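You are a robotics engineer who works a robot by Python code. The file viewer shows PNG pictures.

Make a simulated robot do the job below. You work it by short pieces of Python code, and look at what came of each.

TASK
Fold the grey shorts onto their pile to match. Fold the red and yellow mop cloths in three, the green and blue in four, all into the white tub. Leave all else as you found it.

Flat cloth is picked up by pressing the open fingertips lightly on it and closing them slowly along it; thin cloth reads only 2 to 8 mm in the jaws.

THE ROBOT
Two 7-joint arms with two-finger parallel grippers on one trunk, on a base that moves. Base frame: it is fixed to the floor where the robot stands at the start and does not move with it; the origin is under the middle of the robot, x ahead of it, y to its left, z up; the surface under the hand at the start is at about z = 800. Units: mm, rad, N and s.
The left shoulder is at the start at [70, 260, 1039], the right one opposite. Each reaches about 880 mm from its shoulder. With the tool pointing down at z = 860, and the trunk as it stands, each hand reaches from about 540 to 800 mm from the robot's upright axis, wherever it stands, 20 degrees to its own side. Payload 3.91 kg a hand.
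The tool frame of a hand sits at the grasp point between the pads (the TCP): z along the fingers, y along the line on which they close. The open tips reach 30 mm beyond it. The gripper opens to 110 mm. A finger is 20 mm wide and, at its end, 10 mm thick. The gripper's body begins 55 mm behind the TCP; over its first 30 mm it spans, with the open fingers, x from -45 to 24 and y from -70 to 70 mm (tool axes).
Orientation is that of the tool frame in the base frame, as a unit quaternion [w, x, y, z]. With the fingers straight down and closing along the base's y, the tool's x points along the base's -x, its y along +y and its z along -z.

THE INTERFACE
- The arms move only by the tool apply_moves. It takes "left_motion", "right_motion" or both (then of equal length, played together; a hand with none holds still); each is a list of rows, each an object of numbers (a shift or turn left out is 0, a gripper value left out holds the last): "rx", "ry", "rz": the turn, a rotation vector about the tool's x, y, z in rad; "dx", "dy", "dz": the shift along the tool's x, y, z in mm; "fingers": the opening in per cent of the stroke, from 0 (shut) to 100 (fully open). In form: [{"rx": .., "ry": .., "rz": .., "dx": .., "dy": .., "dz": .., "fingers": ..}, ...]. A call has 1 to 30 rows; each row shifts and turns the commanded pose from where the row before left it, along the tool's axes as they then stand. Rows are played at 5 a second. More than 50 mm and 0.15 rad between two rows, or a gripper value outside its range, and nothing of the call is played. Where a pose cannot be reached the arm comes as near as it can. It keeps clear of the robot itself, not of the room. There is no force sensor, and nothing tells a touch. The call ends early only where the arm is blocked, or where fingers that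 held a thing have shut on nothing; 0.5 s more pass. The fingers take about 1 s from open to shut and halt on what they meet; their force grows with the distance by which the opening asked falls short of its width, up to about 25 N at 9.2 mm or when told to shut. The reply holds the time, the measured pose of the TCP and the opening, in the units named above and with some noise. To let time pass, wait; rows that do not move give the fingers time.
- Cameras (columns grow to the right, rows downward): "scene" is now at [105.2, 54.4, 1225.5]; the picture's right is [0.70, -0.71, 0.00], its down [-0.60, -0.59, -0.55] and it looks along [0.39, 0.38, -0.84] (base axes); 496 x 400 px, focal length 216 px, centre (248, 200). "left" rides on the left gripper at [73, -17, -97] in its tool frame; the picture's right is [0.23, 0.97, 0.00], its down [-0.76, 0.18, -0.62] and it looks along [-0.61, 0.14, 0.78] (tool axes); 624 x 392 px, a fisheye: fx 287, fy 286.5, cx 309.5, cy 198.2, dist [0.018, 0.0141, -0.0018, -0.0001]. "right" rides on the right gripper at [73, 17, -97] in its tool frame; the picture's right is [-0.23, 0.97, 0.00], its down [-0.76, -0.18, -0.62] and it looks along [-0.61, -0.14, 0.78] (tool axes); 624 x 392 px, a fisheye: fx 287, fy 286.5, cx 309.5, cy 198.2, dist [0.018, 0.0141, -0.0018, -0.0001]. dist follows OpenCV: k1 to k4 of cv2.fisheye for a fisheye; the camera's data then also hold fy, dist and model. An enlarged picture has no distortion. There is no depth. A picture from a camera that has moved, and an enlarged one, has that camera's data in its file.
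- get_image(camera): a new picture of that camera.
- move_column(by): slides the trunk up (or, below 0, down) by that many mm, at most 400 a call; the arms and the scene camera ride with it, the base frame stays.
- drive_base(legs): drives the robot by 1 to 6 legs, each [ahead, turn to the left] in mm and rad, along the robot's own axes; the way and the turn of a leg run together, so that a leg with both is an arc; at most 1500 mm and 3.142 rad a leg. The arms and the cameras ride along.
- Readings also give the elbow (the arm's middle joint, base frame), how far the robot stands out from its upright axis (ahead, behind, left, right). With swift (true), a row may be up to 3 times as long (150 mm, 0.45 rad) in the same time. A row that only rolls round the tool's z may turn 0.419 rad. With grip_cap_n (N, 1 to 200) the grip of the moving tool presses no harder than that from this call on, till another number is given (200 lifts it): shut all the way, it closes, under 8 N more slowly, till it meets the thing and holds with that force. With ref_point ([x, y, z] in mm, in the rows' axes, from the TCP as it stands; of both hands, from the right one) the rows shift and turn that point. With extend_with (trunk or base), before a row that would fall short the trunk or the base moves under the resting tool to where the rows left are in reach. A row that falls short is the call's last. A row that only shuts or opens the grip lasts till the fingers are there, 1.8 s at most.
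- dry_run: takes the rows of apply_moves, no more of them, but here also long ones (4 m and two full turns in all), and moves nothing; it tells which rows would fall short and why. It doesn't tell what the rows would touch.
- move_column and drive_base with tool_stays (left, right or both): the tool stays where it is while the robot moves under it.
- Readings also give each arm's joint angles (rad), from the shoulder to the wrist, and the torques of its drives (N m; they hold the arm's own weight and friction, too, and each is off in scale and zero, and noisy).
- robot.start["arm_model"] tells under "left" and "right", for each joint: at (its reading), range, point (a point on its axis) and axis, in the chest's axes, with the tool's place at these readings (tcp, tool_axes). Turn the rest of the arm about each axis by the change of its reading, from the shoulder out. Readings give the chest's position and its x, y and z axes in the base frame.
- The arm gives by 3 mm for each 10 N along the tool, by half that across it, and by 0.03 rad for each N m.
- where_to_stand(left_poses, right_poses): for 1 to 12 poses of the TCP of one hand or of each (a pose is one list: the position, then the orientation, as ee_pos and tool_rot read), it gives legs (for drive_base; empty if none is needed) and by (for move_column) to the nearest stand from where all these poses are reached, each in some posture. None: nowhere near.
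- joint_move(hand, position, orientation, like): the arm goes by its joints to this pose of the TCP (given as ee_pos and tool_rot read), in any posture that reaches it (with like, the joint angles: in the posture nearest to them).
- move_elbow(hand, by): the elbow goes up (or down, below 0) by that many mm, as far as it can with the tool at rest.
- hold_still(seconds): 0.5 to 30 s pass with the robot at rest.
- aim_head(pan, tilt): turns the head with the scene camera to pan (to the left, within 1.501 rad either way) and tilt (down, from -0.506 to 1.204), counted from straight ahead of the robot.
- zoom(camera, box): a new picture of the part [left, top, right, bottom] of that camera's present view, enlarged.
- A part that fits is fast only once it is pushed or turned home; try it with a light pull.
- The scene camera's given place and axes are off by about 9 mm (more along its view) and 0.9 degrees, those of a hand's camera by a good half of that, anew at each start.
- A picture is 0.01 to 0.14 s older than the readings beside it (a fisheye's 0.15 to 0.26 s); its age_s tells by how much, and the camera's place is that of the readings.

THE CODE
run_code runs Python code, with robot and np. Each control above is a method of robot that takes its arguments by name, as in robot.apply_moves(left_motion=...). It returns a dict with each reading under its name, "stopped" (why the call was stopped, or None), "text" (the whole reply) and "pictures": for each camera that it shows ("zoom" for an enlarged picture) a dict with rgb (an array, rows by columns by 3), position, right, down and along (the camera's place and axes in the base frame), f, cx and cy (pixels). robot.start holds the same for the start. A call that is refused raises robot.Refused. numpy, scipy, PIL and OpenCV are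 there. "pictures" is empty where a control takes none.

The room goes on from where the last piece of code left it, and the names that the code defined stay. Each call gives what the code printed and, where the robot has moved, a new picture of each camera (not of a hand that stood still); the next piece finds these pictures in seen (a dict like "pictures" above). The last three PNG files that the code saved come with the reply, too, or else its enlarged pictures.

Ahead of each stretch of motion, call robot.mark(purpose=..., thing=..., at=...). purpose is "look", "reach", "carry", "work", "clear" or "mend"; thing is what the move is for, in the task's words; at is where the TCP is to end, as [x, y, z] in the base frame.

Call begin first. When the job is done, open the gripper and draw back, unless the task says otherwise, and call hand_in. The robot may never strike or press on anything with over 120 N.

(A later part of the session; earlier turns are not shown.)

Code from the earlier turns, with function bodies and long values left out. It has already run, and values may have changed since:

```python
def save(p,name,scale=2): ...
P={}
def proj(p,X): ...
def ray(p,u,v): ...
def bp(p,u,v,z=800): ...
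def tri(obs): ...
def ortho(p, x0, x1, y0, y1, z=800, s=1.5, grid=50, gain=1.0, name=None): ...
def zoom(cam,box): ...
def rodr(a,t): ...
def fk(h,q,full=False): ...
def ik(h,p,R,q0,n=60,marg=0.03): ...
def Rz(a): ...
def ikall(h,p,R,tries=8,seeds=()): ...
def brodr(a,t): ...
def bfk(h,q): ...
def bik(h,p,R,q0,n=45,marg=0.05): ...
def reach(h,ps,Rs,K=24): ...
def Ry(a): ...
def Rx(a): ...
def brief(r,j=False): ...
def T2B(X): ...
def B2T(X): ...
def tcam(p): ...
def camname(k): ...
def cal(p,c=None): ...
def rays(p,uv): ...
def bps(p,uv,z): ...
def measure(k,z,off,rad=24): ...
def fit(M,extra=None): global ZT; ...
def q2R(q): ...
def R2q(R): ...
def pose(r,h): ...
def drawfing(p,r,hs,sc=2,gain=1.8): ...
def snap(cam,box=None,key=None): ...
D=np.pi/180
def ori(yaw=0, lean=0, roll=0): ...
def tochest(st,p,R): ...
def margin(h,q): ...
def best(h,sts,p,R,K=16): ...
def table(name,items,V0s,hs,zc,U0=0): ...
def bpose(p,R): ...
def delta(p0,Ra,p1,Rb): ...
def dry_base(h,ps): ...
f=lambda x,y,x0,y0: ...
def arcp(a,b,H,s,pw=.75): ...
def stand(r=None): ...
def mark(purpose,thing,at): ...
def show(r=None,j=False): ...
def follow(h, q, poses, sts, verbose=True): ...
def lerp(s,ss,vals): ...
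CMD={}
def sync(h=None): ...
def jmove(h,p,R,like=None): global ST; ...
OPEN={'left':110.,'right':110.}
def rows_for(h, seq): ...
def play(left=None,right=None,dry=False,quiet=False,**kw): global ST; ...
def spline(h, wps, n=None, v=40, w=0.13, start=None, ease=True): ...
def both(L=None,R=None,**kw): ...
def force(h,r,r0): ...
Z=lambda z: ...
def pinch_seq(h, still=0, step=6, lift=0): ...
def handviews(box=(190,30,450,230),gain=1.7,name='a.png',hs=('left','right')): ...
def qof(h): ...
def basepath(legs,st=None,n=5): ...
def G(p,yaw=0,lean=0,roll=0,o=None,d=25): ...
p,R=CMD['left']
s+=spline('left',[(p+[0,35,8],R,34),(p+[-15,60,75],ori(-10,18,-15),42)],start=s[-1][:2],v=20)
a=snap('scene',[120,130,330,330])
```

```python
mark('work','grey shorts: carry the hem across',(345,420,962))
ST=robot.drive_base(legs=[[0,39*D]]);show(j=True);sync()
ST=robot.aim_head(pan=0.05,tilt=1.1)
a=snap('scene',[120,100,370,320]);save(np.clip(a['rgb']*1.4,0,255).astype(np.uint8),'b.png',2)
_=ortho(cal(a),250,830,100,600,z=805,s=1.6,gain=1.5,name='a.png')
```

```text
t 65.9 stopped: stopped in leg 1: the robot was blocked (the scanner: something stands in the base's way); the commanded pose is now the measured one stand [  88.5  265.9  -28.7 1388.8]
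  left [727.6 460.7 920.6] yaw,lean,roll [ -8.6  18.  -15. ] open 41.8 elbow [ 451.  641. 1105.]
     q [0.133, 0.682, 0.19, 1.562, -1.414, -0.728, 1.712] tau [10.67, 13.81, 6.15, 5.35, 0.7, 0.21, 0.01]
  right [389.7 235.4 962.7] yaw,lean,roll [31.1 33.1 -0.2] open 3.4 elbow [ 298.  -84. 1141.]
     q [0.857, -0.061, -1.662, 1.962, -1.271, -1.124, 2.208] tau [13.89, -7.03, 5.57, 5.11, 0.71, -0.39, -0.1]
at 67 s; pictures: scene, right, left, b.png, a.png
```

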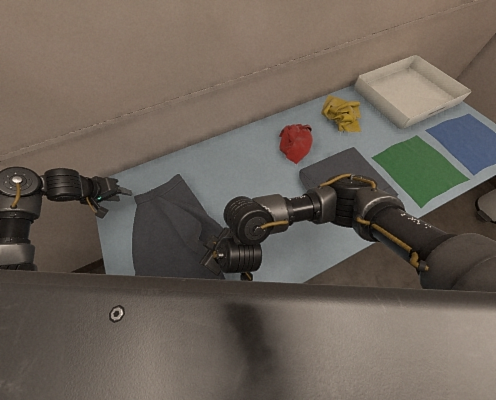

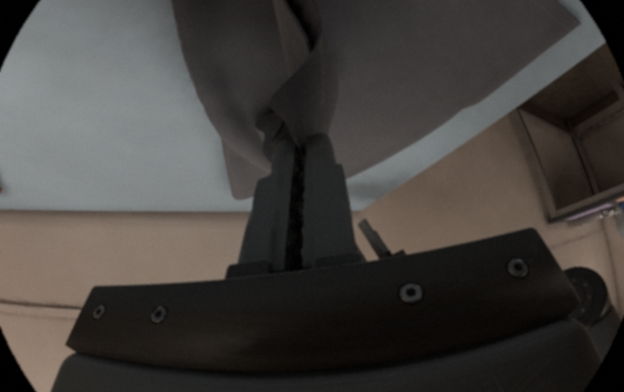

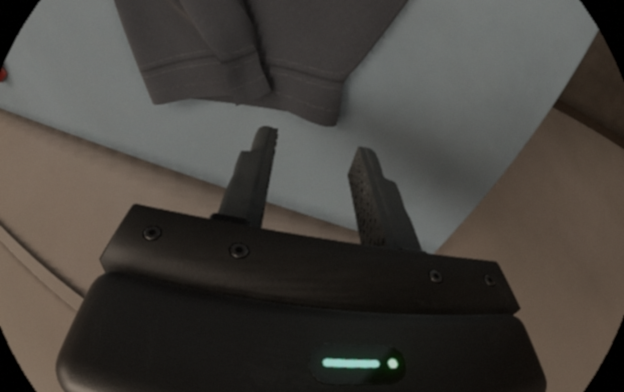

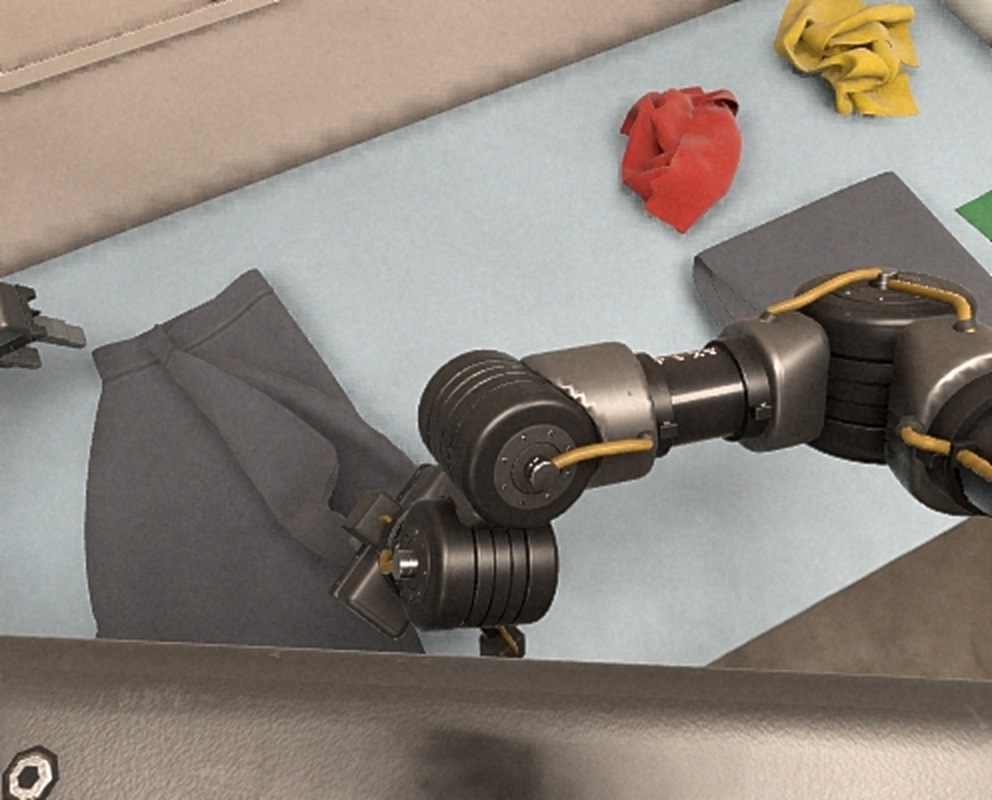

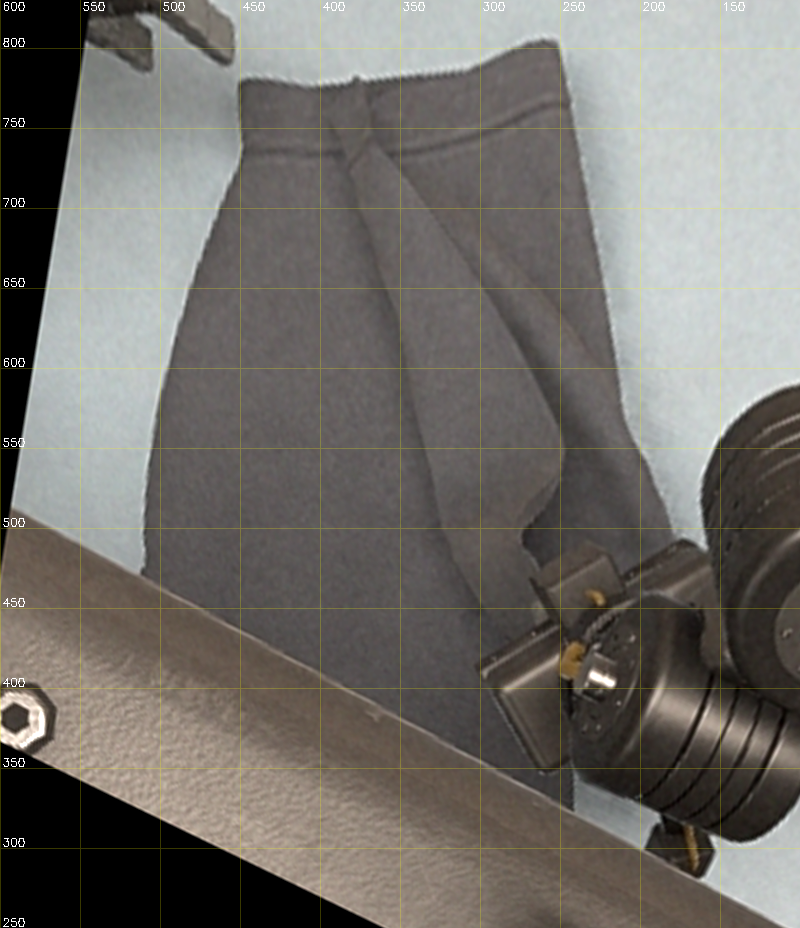

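```python
s=spline('left',[((560,625,965),ori(-65,0,0),42)])
if play(left=s,dry=True):
    mark('look','base and table leg',s[-1][0])
    play(left=s)
    a=snap('left',[0,0,400,300],'lb');save(np.clip(a['rgb']*2.2,0,255).astype(np.uint8),'a.png',2)
```

```text
dry: every row is in reach
t 69.8 stopped: None stand [  88.7  265.8  -28.7 1388.7]
  left [559.8 624.8 965.2] yaw,lean,roll [-65.1   0.2   0.2] open 41.8 elbow [ 434.  799. 1328.]
  right [389.8 235.2 962.7] yaw,lean,roll [31.1 33.1 -0.2] open 3.4 elbow [ 298.  -84. 1141.]
at 70 s; pictures: scene, left, a.png
```

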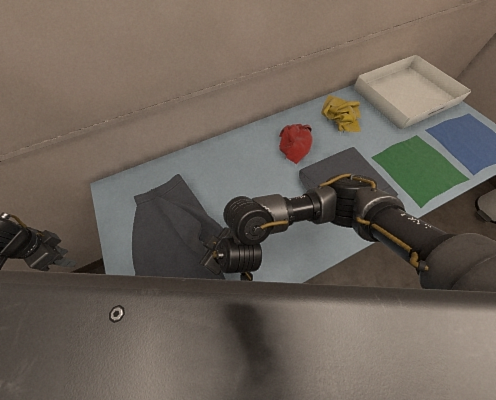

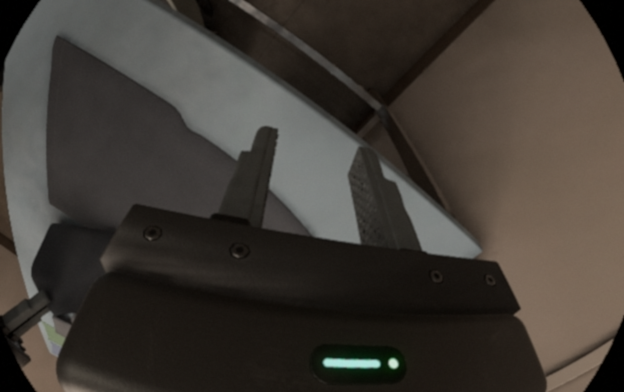

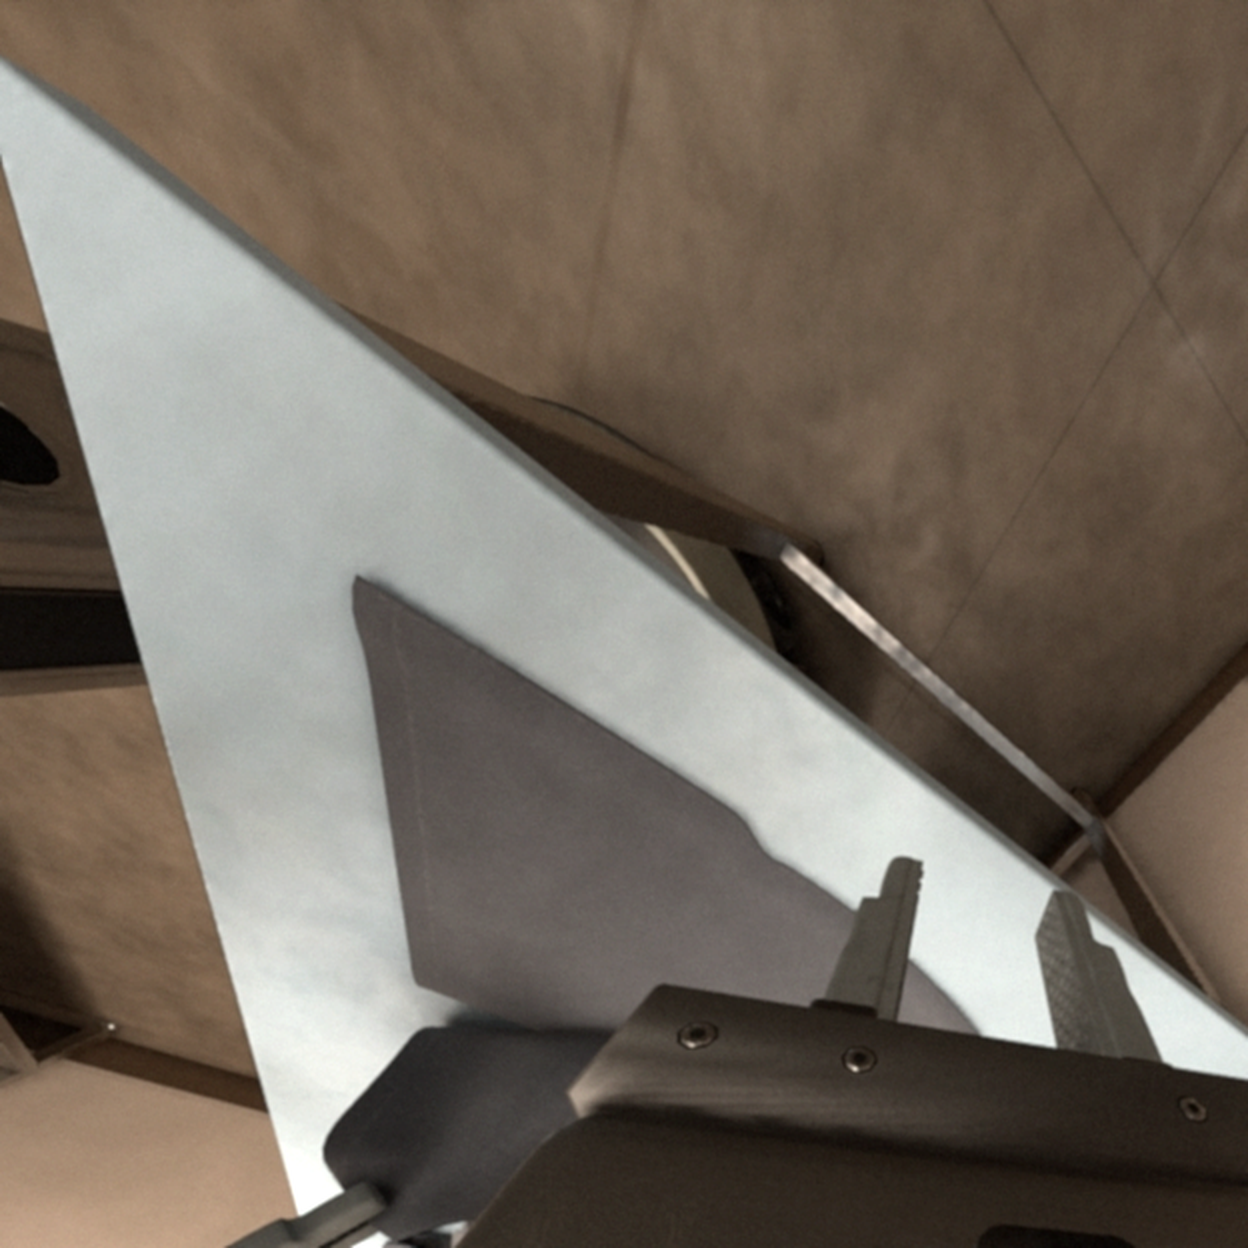

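```python
b=snap('left',[130,0,290,90],'lb2');c=cal(b)
im=np.clip(b['rgb']*3.2,0,255).astype(np.uint8);save(im,'a.png',2)
c=cal(P['lb']);st=stand()
print('foot',bp(c,820/2,552/2,0),'far foot',bp(c,1085/2,795/2,0))
for z in(150,200,250,300):
    X=np.array([bp(c,u/2,v/2,z) for u,v in[(535,398),(600,422),(650,452),(730,555),(760,610),(775,655)]])
    print(z,np.round(np.hypot(X[:,0]-st[0],X[:,1]-st[1])),np.round(np.arctan2(X[:,1]-st[1],X[:,0]-st[0])/D-st[2]),'bar',np.round(bp(c,785/2,550/2,z)),np.round(bp(c,1090/2,825/2,z)))
print('hem L outer',bp(c,357/2,577/2,803),'inner',bp(c,416/2,984/2,803),'table corner',bp(c,-5,25,800))
```

```text
foot [253.06987327 586.77294664   0.        ] far foot [914.63369042 594.42434376   0.        ]
150 [282. 280. 282. 266. 266. 266.] [151. 136. 124.  97.  82.  70.] bar [248. 570. 150.] [910. 573. 150.]
200 [275. 282. 289. 282. 284. 284.] [145. 130. 119.  94.  81.  70.] bar [262. 576. 200.] [889. 579. 200.]
250 [272. 286. 297. 298. 302. 301.] [138. 124. 114.  92.  80.  70.] bar [277. 582. 250.] [867. 585. 250.]
300 [273. 293. 308. 314. 319. 319.] [131. 119. 109.  90.  80.  71.] bar [291. 589. 300.] [845. 591. 300.]
hem L outer [293.48169535 525.63918645 803.        ] inner [321.93626503 252.57596353 803.        ] table corner [212.14013488 606.75523796 800.        ]
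at 70 s; pictures: a.png
```

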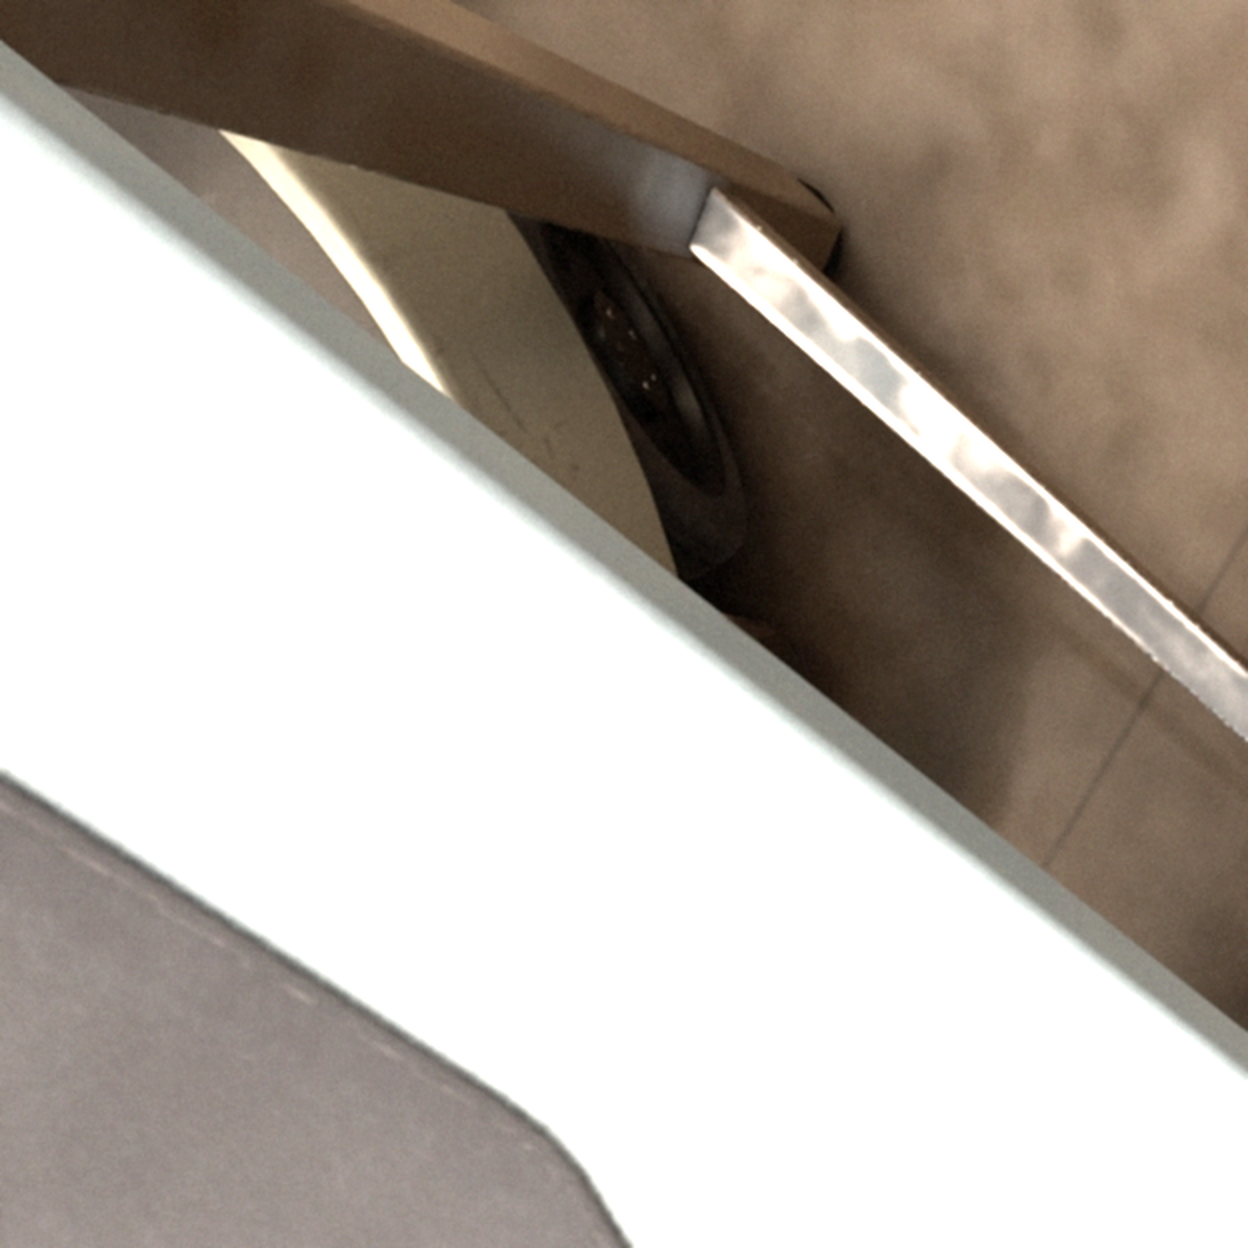

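```python
sync();st=stand();fw=np.array([np.cos(st[2]*D),np.sin(st[2]*D),0])
p,R=CMD['right']
for d in(-50,-90,160):
    print(d);play(right=spline('right',[(p+fw*d,R,None)]),dry=True)
# equivalent dry runs for end poses seen from other stands
def virt(stv,p,R):
    pc,Rc=tochest(stv,p,R);st=stand();M=Rz(st[2]*D);return M@pc+[st[0],st[1],st[3]],M@Rc
for stv in[(102,200,20,st[3]),(100,200,30,st[3]),(-43,338,0,st[3]),(-43,338,-12,st[3])]:
    for o in[(60,35,0),(50,20,0),(45,10,-15)]:
        e=G((335,470,824),*o);pv,Rv=virt(stv,e[0],e[1]);print(stv[:3],o,end=' ')
        play(right=spline('right',[(pv,Rv,None)],v=45,w=.14),dry=True)
```

```text
-50
dry: every row is in reach
-90
dry: right hand would fall short: row 3, 4 (row 3: the arm would meet the robot's body; short by 10.0 mm and 0.0 rad; another posture of the arm reaches the last pose; with extend_with the robot looks for a place from which the rows are in reach)
160
dry: every row is in reach
(102, 200, 20) (60, 35, 0) dry: every row is in reach
(102, 200, 20) (50, 20, 0) dry: right hand would fall short: row 6 (row 6: the arm would meet the robot's body; short by 10.0 mm and 0.035 rad; the last pose is in reach with the trunk moved by -600.0 mm; with extend_with the robot looks for a place from which the rows are in reach)
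(102, 200, 20) (45, 10, -15) dry: right hand would fall short: row 4, 5, 6, 7, 8 (row 4: the arm would meet the robot's body; short by 13.0 mm and 0.07 rad; no clear posture reaches the last pose from here; it does with the tool turned by [0.506, 0.14, 0.087] rad about the base axes; with extend_with the robot looks for a place from which the rows are in reach)
(100, 200, 30) (60, 35, 0) dry: every row is in reach
(100, 200, 30) (50, 20, 0) dry: every row is in reach
(100, 200, 30) (45, 10, -15) dry: right hand would fall short: row 5, 6, 7, 8, 9 (row 5: the arm would meet the robot's body; short by 4.0 mm and 0.035 rad; no clear posture reaches the last pose from here; it does with the tool turned by [0.262, 0.017, 0.052] rad about the base axes; with extend_with the robot looks for a place from which the rows are in reach)
(-43, 338, 0) (60, 35, 0) dry: every row is in reach
(-43, 338, 0) (50, 20, 0) dry: every row is in reach
(-43, 338, 0) (45, 10, -15) dry: right hand would fall short: row 5, 6 (row 5: the arm would meet the robot's body; short by 17.0 mm and 0.07 rad; no clear posture reaches the last pose from here; it does with the base -100.0 mm ahead and 0.0 to the left and the trunk moved by -150.0; it does with the tool turned by [0.209, 0.157, 0.035] rad about the base axes; with extend_with the robot looks for a place from which the rows are in reach)
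(-43, 338, -12) (60, 35, 0) dry: every row is in reach
(-43, 338, -12) (50, 20, 0) dry: every row is in reach
(-43, 338, -12) (45, 10, -15) dry: right hand would fall short: row 4, 5, 6 (row 4: the arm would meet the robot's body; short by 31.0 mm and 0.105 rad; no clear posture reaches the last pose from here; it does with the tool turned by [0.506, 0.017, 0.157] rad about the base axes; with extend_with the robot looks for a place from which the rows are in reach)
at 70 s; pictures: scene
```

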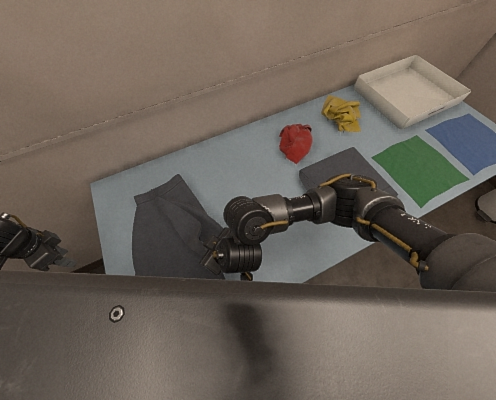

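```python
mark('mend','grey shorts: base clear of the table leg, hem carried across',(335,420,962))
ST=robot.drive_base(legs=[[50,0]],tool_stays='right');show()
if ST['stopped'] is None:
    ST=robot.drive_base(legs=[[48,0],[0,50*D]]);show(j=True)
sync()
a=snap('scene',[120,100,370,320]);save(np.clip(a['rgb']*1.4,0,255).astype(np.uint8),'b.png',2)
```

```text
t 71.7 stopped: None stand [ 132.6  242.3  -28.7 1388.7]
  left [603.5 601.2 964.6] yaw,lean,roll [-65.    0.1   0. ] open 41.8 elbow [ 477.  776. 1328.]
  right [389.8 235.4 962.3] yaw,lean,roll [31.1 32.9 -0.1] open 3.4 elbow [ 373.  -57. 1167.]
t 75.4 stopped: None stand [ 173.9  219.6   21.6 1388.9]
  left [198.4 811.3 964.7] yaw,lean,roll [-14.7   0.1  -0. ] open 41.8 elbow [ -16.  826. 1327.]
     q [-0.824, 1.389, 0.307, 2.056, -1.148, -0.347, 1.246] tau [4.17, 12.88, 7.02, 1.87, -0.09, 0.01, 0.06]
  right [343.7 413.  962.4] yaw,lean,roll [81.6 32.8 -0.2] open 3.4 elbow [ 560.  213. 1166.]
     q [0.935, -0.223, -1.871, 2.016, -1.454, -1.154, 2.672] tau [12.03, -7.83, 5.72, 5.15, 0.53, -0.62, -0.24]
at 76 s; pictures: scene, right, left, b.png
```

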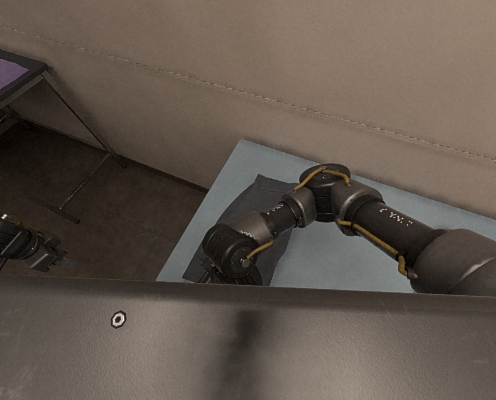

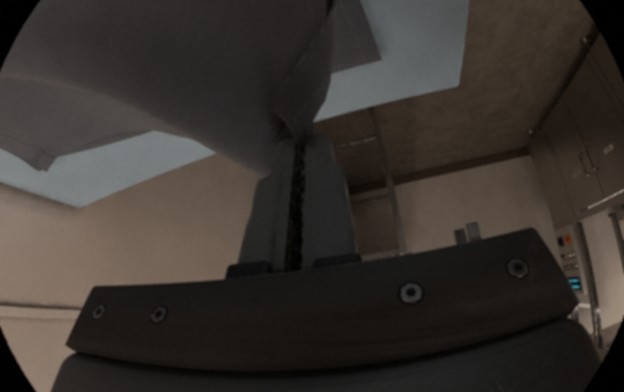

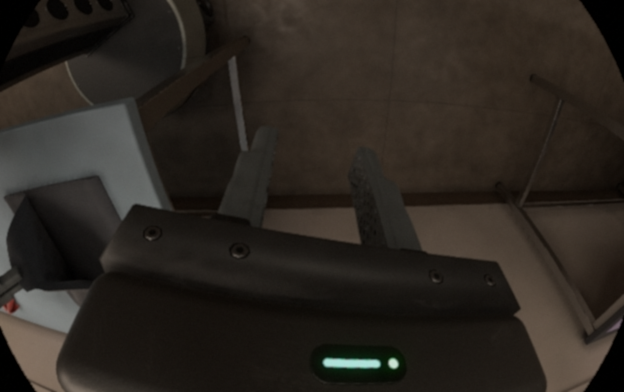

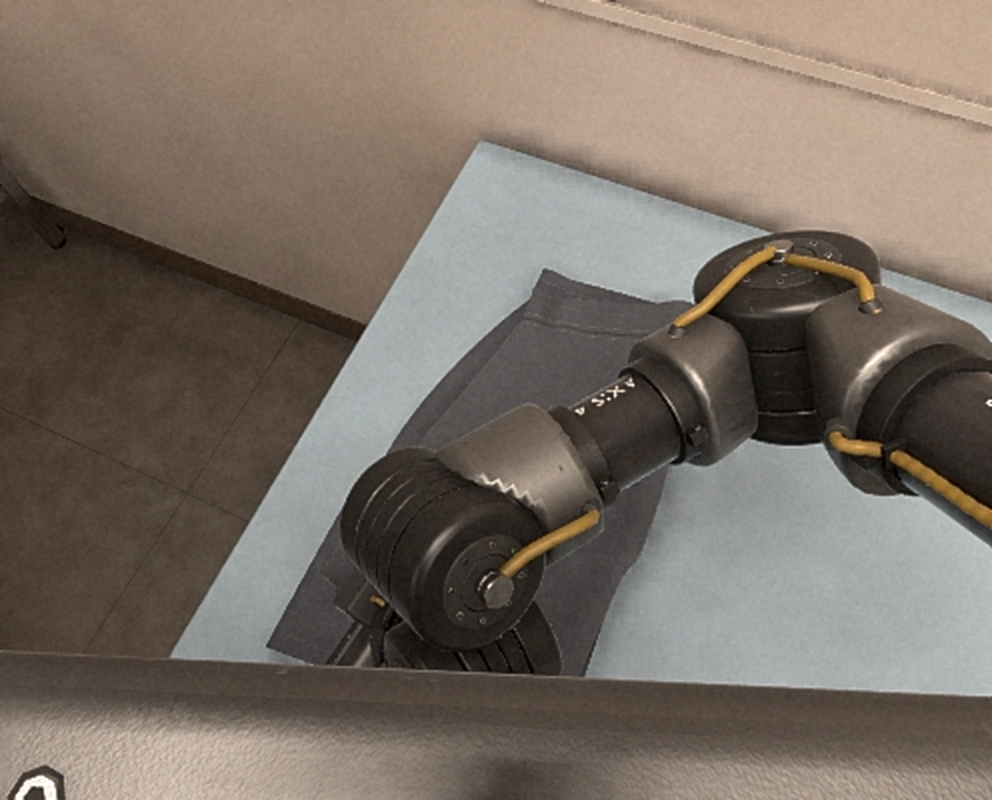

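```python
ST=robot.drive_base(legs=[[-85,6*D]],tool_stays='both');show(j=True);sync()
a=snap('left',[0,130,170,340]);save(np.clip(a['rgb']*2,0,255).astype(np.uint8),'a.png',1.6)
a=snap('scene',[140,110,360,310]);save(np.clip(a['rgb']*1.4,0,255).astype(np.uint8),'b.png',2)
_=ortho(cal(a),250,830,100,600,z=805,s=1.6,gain=1.5,name='c.png')
```

```text
t 81.2 stopped: None stand [  95.7  184.1   27.5 1388.2]
  left [198.8 810.9 964.5] yaw,lean,roll [-15.   -0.   -0.1] open 41.8 elbow [ -32.  798. 1261.]
     q [0.524, 1.19, -0.73, 1.759, -1.464, -0.353, 1.227] tau [10.76, 15.03, 8.22, 2.35, 0.1, -0.08, 0.02]
  right [343.3 413.  962.5] yaw,lean,roll [81.9 32.6 -0.2] open 3.4 elbow [ 549.  157. 1186.]
     q [1.023, 0.007, -1.772, 1.972, -1.115, -1.038, 2.274] tau [16.09, -5.76, 6.28, 4.51, 0.77, -0.39, -0.16]
at 81 s; pictures: scene, a.png, b.png, c.png
```

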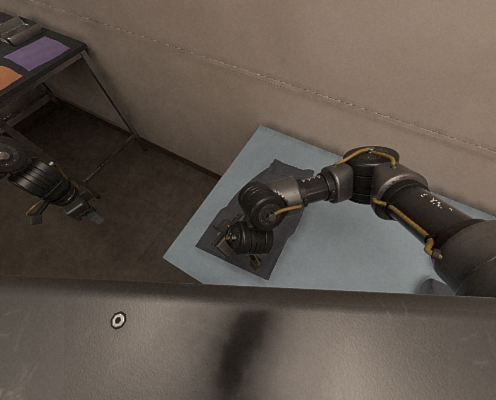

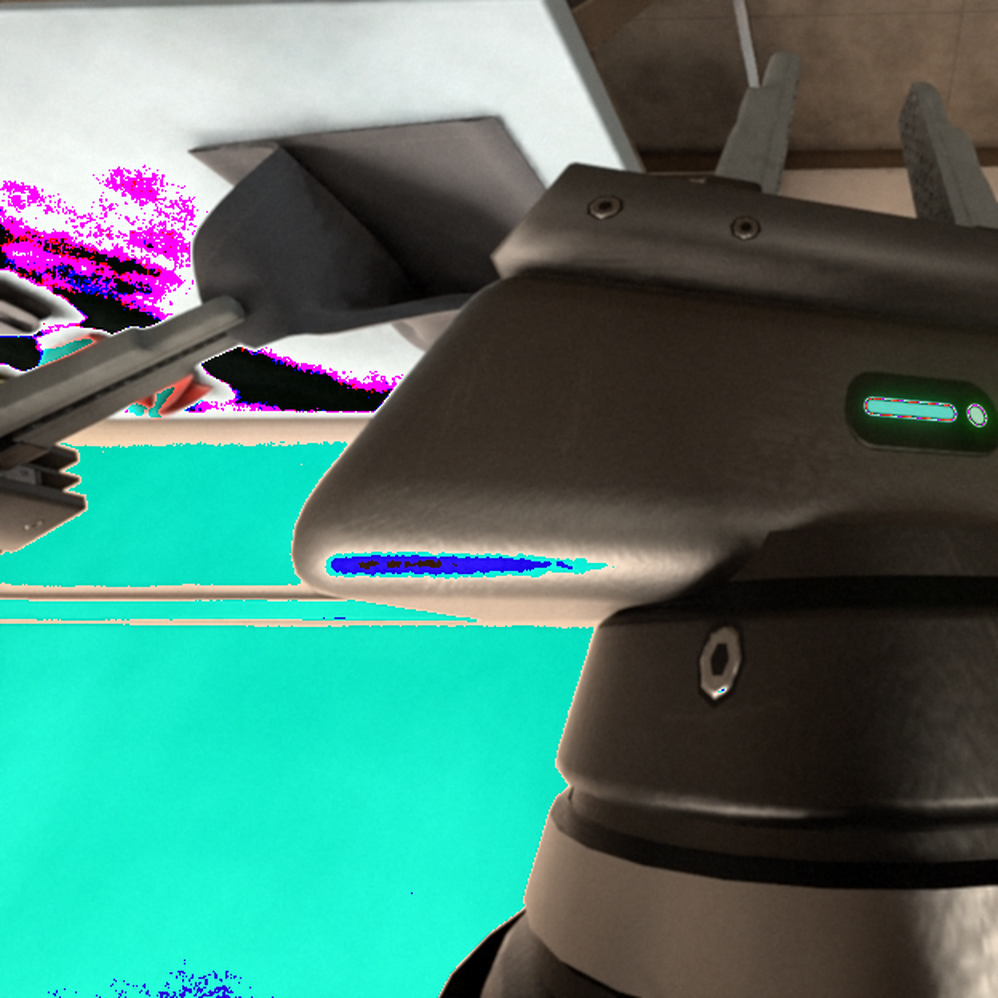

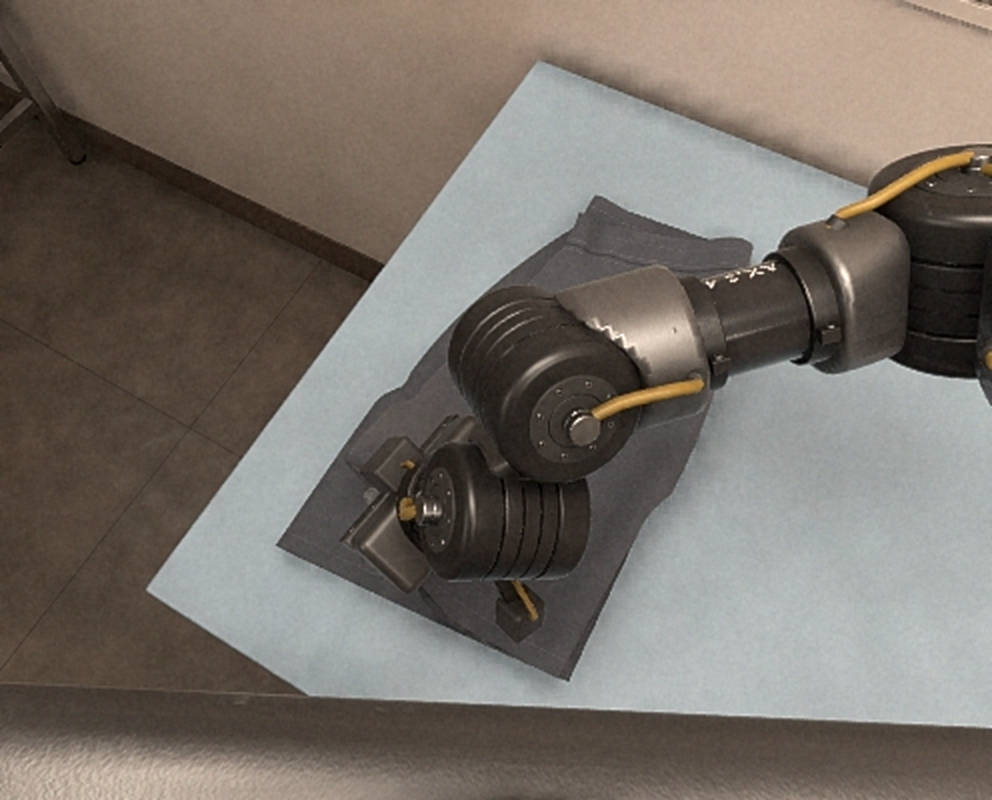

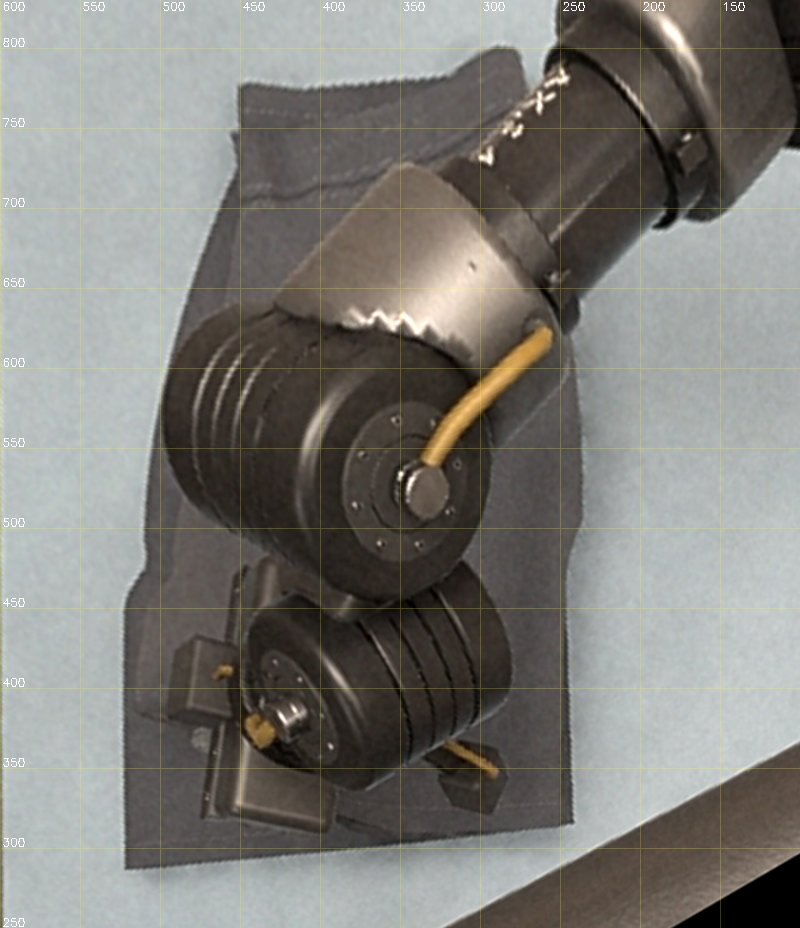

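```python
def br(p,g=1.6): return np.clip(p['rgb']*float(g),0,255).astype(np.uint8)
s=spline('right',[G((338,458,885),68,27),G((329,481,822),52,20)],v=20,w=.1)
if play(right=s,dry=True):
    mark('work','grey shorts: lay the hem corner',s[-1][0])
    play(right=s)
    a=snap('left',[0,130,170,340]);b=snap('right',[100,0,500,240]);save(np.concatenate([br(a),br(b)],1),'a.png',1)
    a=snap('scene',[170,130,330,300]);save(br(a,1.4),'b.png',2)
```

```text
dry: every row is in reach
t 83.3 stopped: None stand [  95.7  184.3   27.5 1388.9]
  left [198.8 811.1 964.5] yaw,lean,roll [-15.    0.1  -0.1] open 41.8 elbow [ -32.  798. 1262.]
  right [324.2 474.4 846. ] yaw,lean,roll [52.2 20.3  0.1] open 3.4 elbow [ 440.  216. 1134.]
at 83 s; pictures: scene, right, a.png, b.png
```

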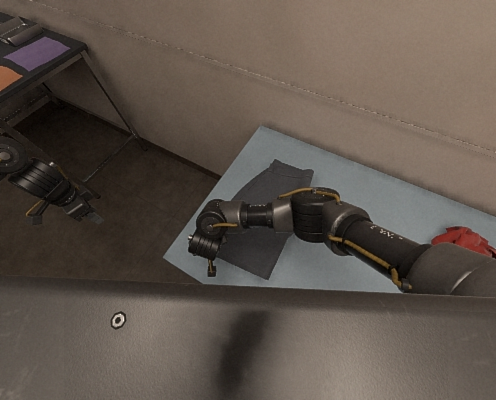

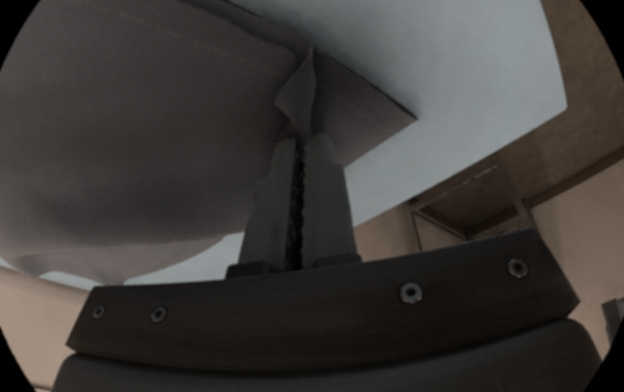

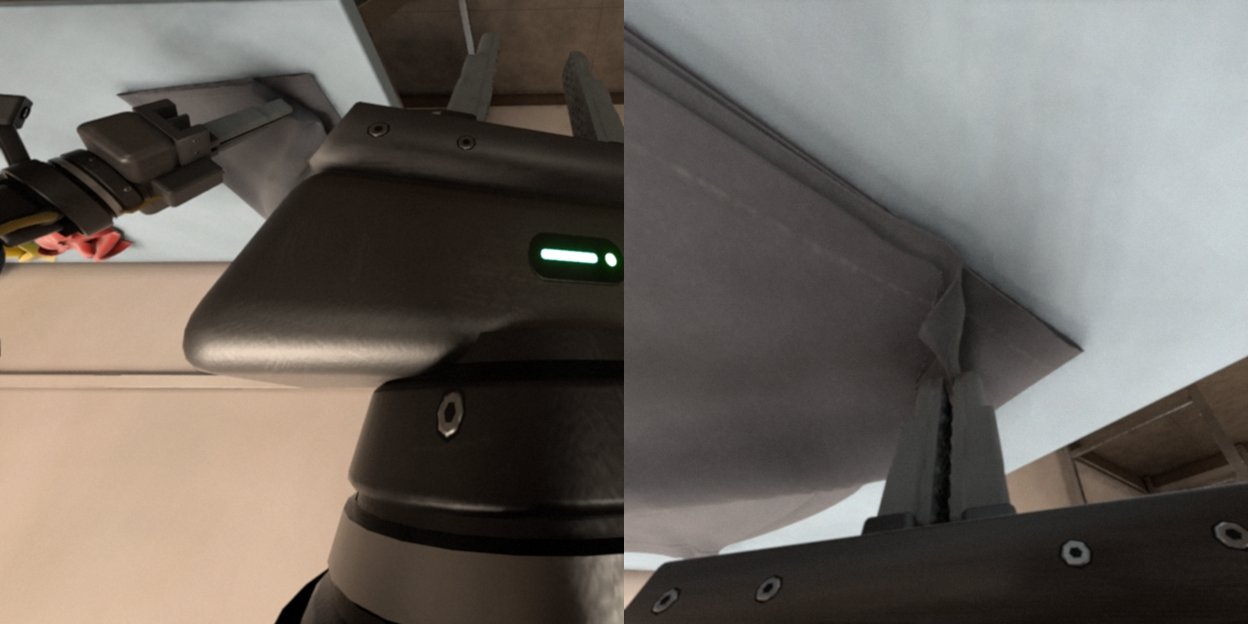

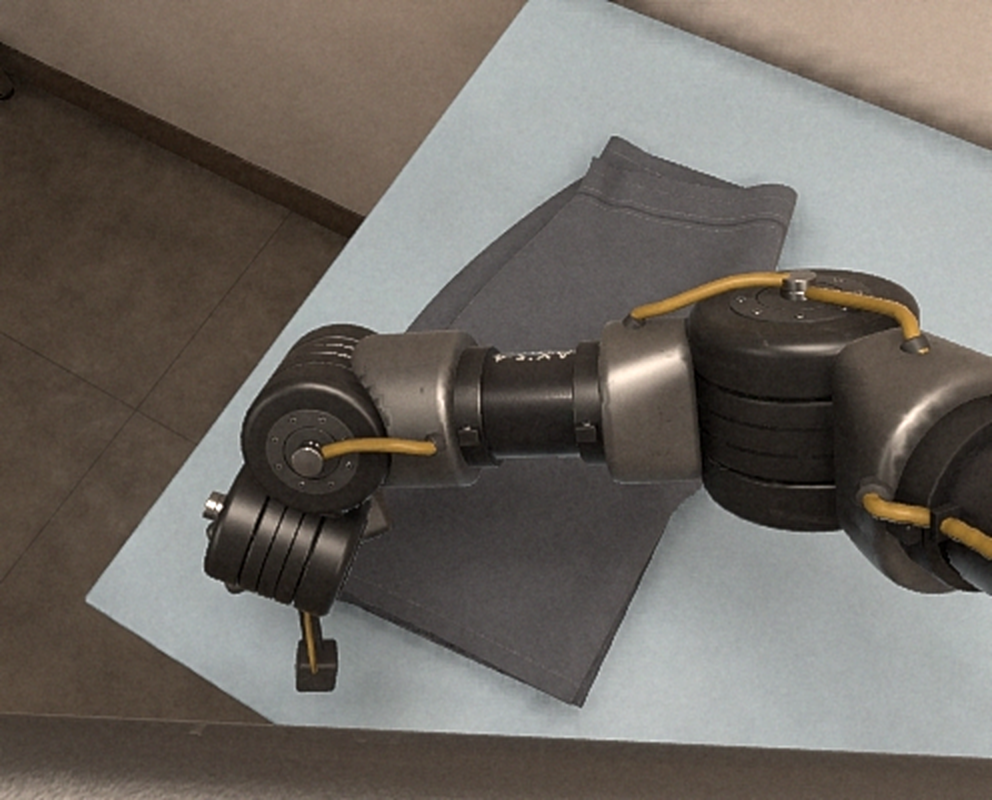

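```python
p,R=CMD['right']
s=[(p,R,14),(p+[-4,5,1],R,26),(p+[-8,10,10],R,32)]
OPEN['right']=32
s+=spline('right',[(p+[0,0,55],ori(50,22),36),((480,330,935),ori(35,22),42),((640,215,935),ori(15,20),44)],start=s[-1][:2])
if play(right=s,dry=True):
    mark('clear','grey shorts: hem corner',s[-1][0])
    play(right=s)
    a=snap('scene',[160,130,350,310],'sa');save(br(a,1.4),'b.png',2)
    _=ortho(cal(a),250,830,100,600,z=806,s=1.6,gain=1.5,name='c.png')
```

```text
dry: right hand would fall short: row 3, 7, 8, 9 (row 3: the arm would meet the robot's body; short by 11.0 mm and 0.0 rad; another posture of the arm reaches the last pose; with extend_with the robot looks for a place from which the rows are in reach)
at 83 s; pictures: scene
```

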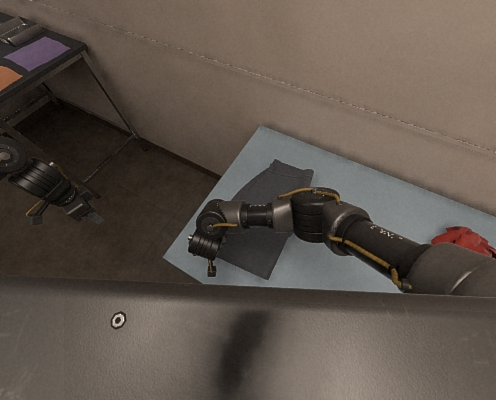

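```python
s=[(p,R,14),(p,R,26),(p+[0,0,8],ori(54,23),32)]
s+=spline('right',[(p+[5,-15,55],ori(58,30),36),((480,310,935),ori(45,28),42),((640,215,935),ori(15,20),44)],start=s[-1][:2])
if play(right=s,dry=True):
    mark('clear','grey shorts: hem corner',s[-1][0])
    play(right=s)
    a=snap('scene',[160,130,350,310],'sa');save(br(a,1.4),'b.png',2)
    _=ortho(cal(a),250,830,100,600,z=806,s=1.6,gain=1.5,name='c.png')
```

```text
dry: every row is in reach
t 87.6 stopped: None stand [  95.7  184.    27.5 1388.1]
  left [198.7 810.9 964.6] yaw,lean,roll [-15.   -0.   -0.1] open 41.8 elbow [ -32.  798. 1261.]
  right [640.4 214.3 935.7] yaw,lean,roll [15.1 20.2  0.2] open 42.5 elbow [ 352.   49. 1021.]
at 88 s; pictures: scene, right, b.png, c.png
```

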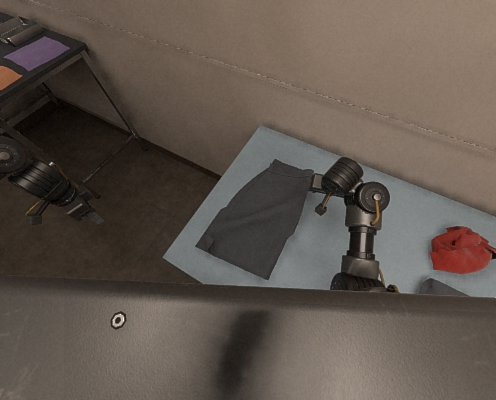

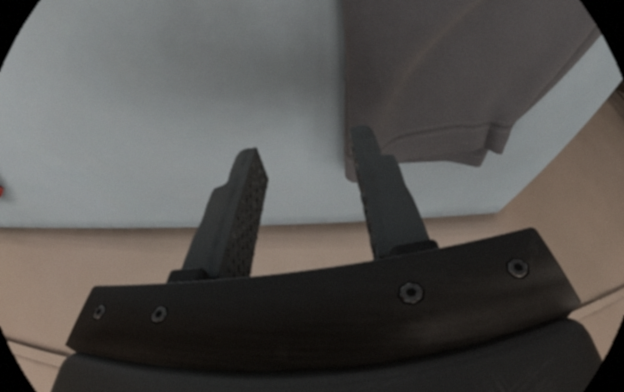

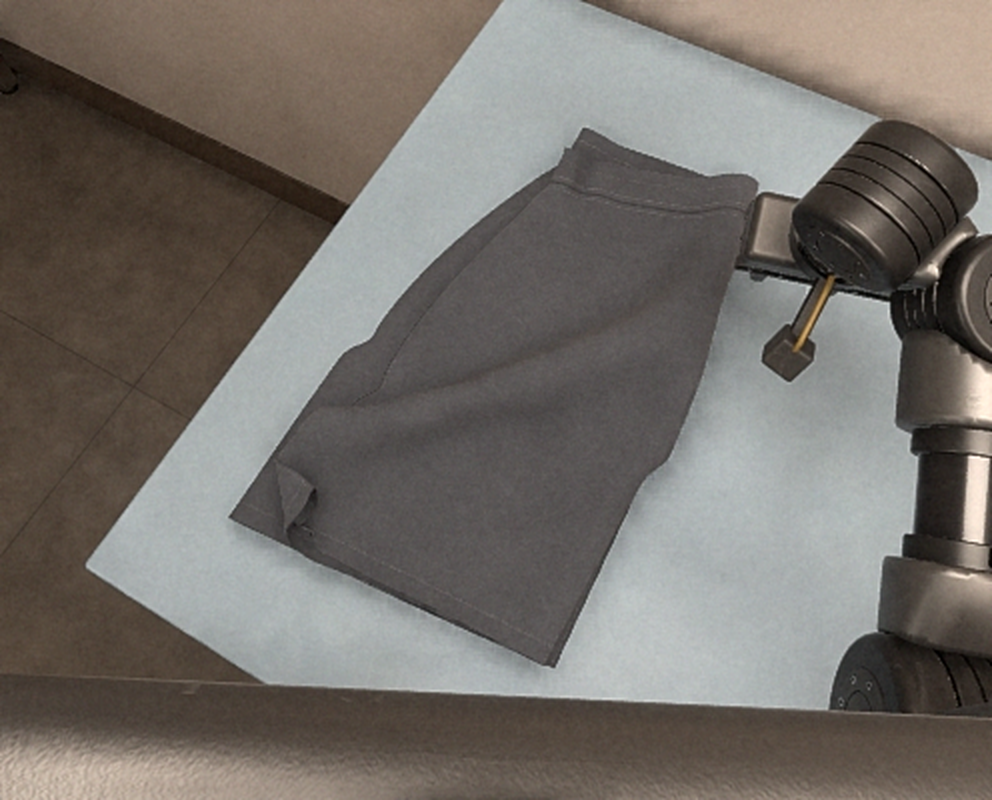

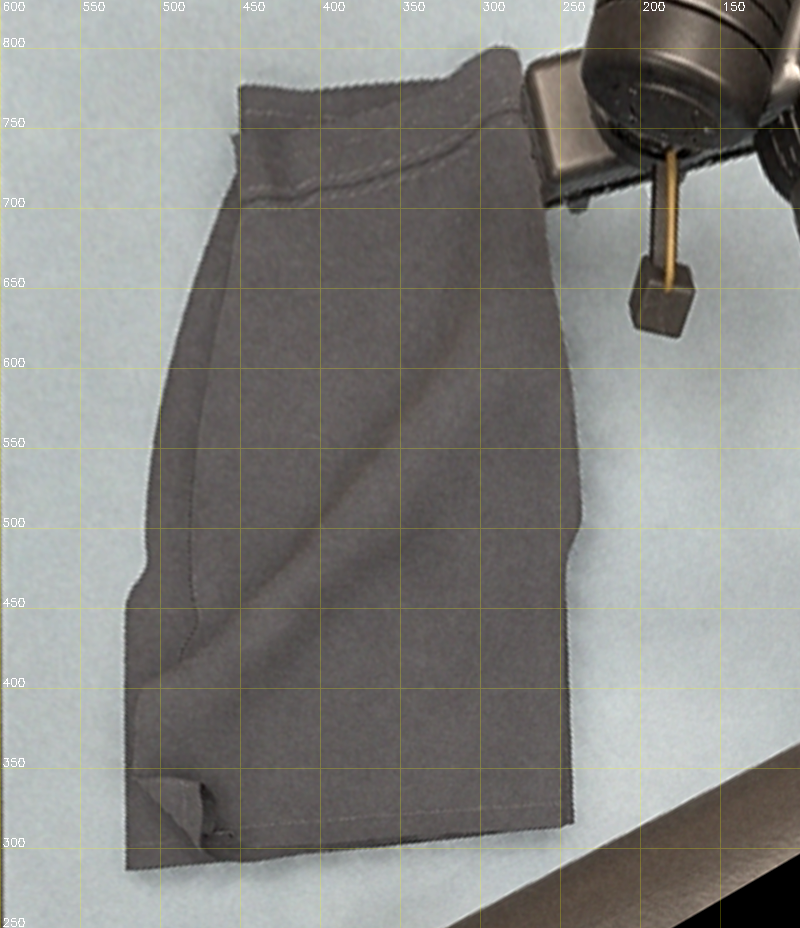

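```python
s=spline('left',[((300,600,930),ori(-30,5),25),((352,452,875),ori(-42,0),10)])
if play(left=s,dry=True):
    mark('mend','grey shorts: dog-eared hem corner',s[-1][0])
    play(left=s)
    a=snap('left',[190,0,430,150],'la');save(br(a),'a.png',1.5)
    b=snap('right',[300,0,560,220],'ra');save(br(b),'b.png',1.5)
    _=ortho(cal(a),260,400,420,560,z=806,s=5,grid=10,gain=1.6,name='c.png')
```

```text
dry: every row is in reach
t 90.7 stopped: None stand [  96.   183.7   27.5 1387.6]
  left [353.1 452.2 875. ] yaw,lean,roll [-42.   -0.2   0.2] open 10.8 elbow [ 294.  668. 1215.]
  right [640.1 214.7 935.5] yaw,lean,roll [15.  20.3  0.2] open 42.5 elbow [ 352.   49. 1021.]
at 91 s; pictures: scene, left, a.png, b.png, c.png
```

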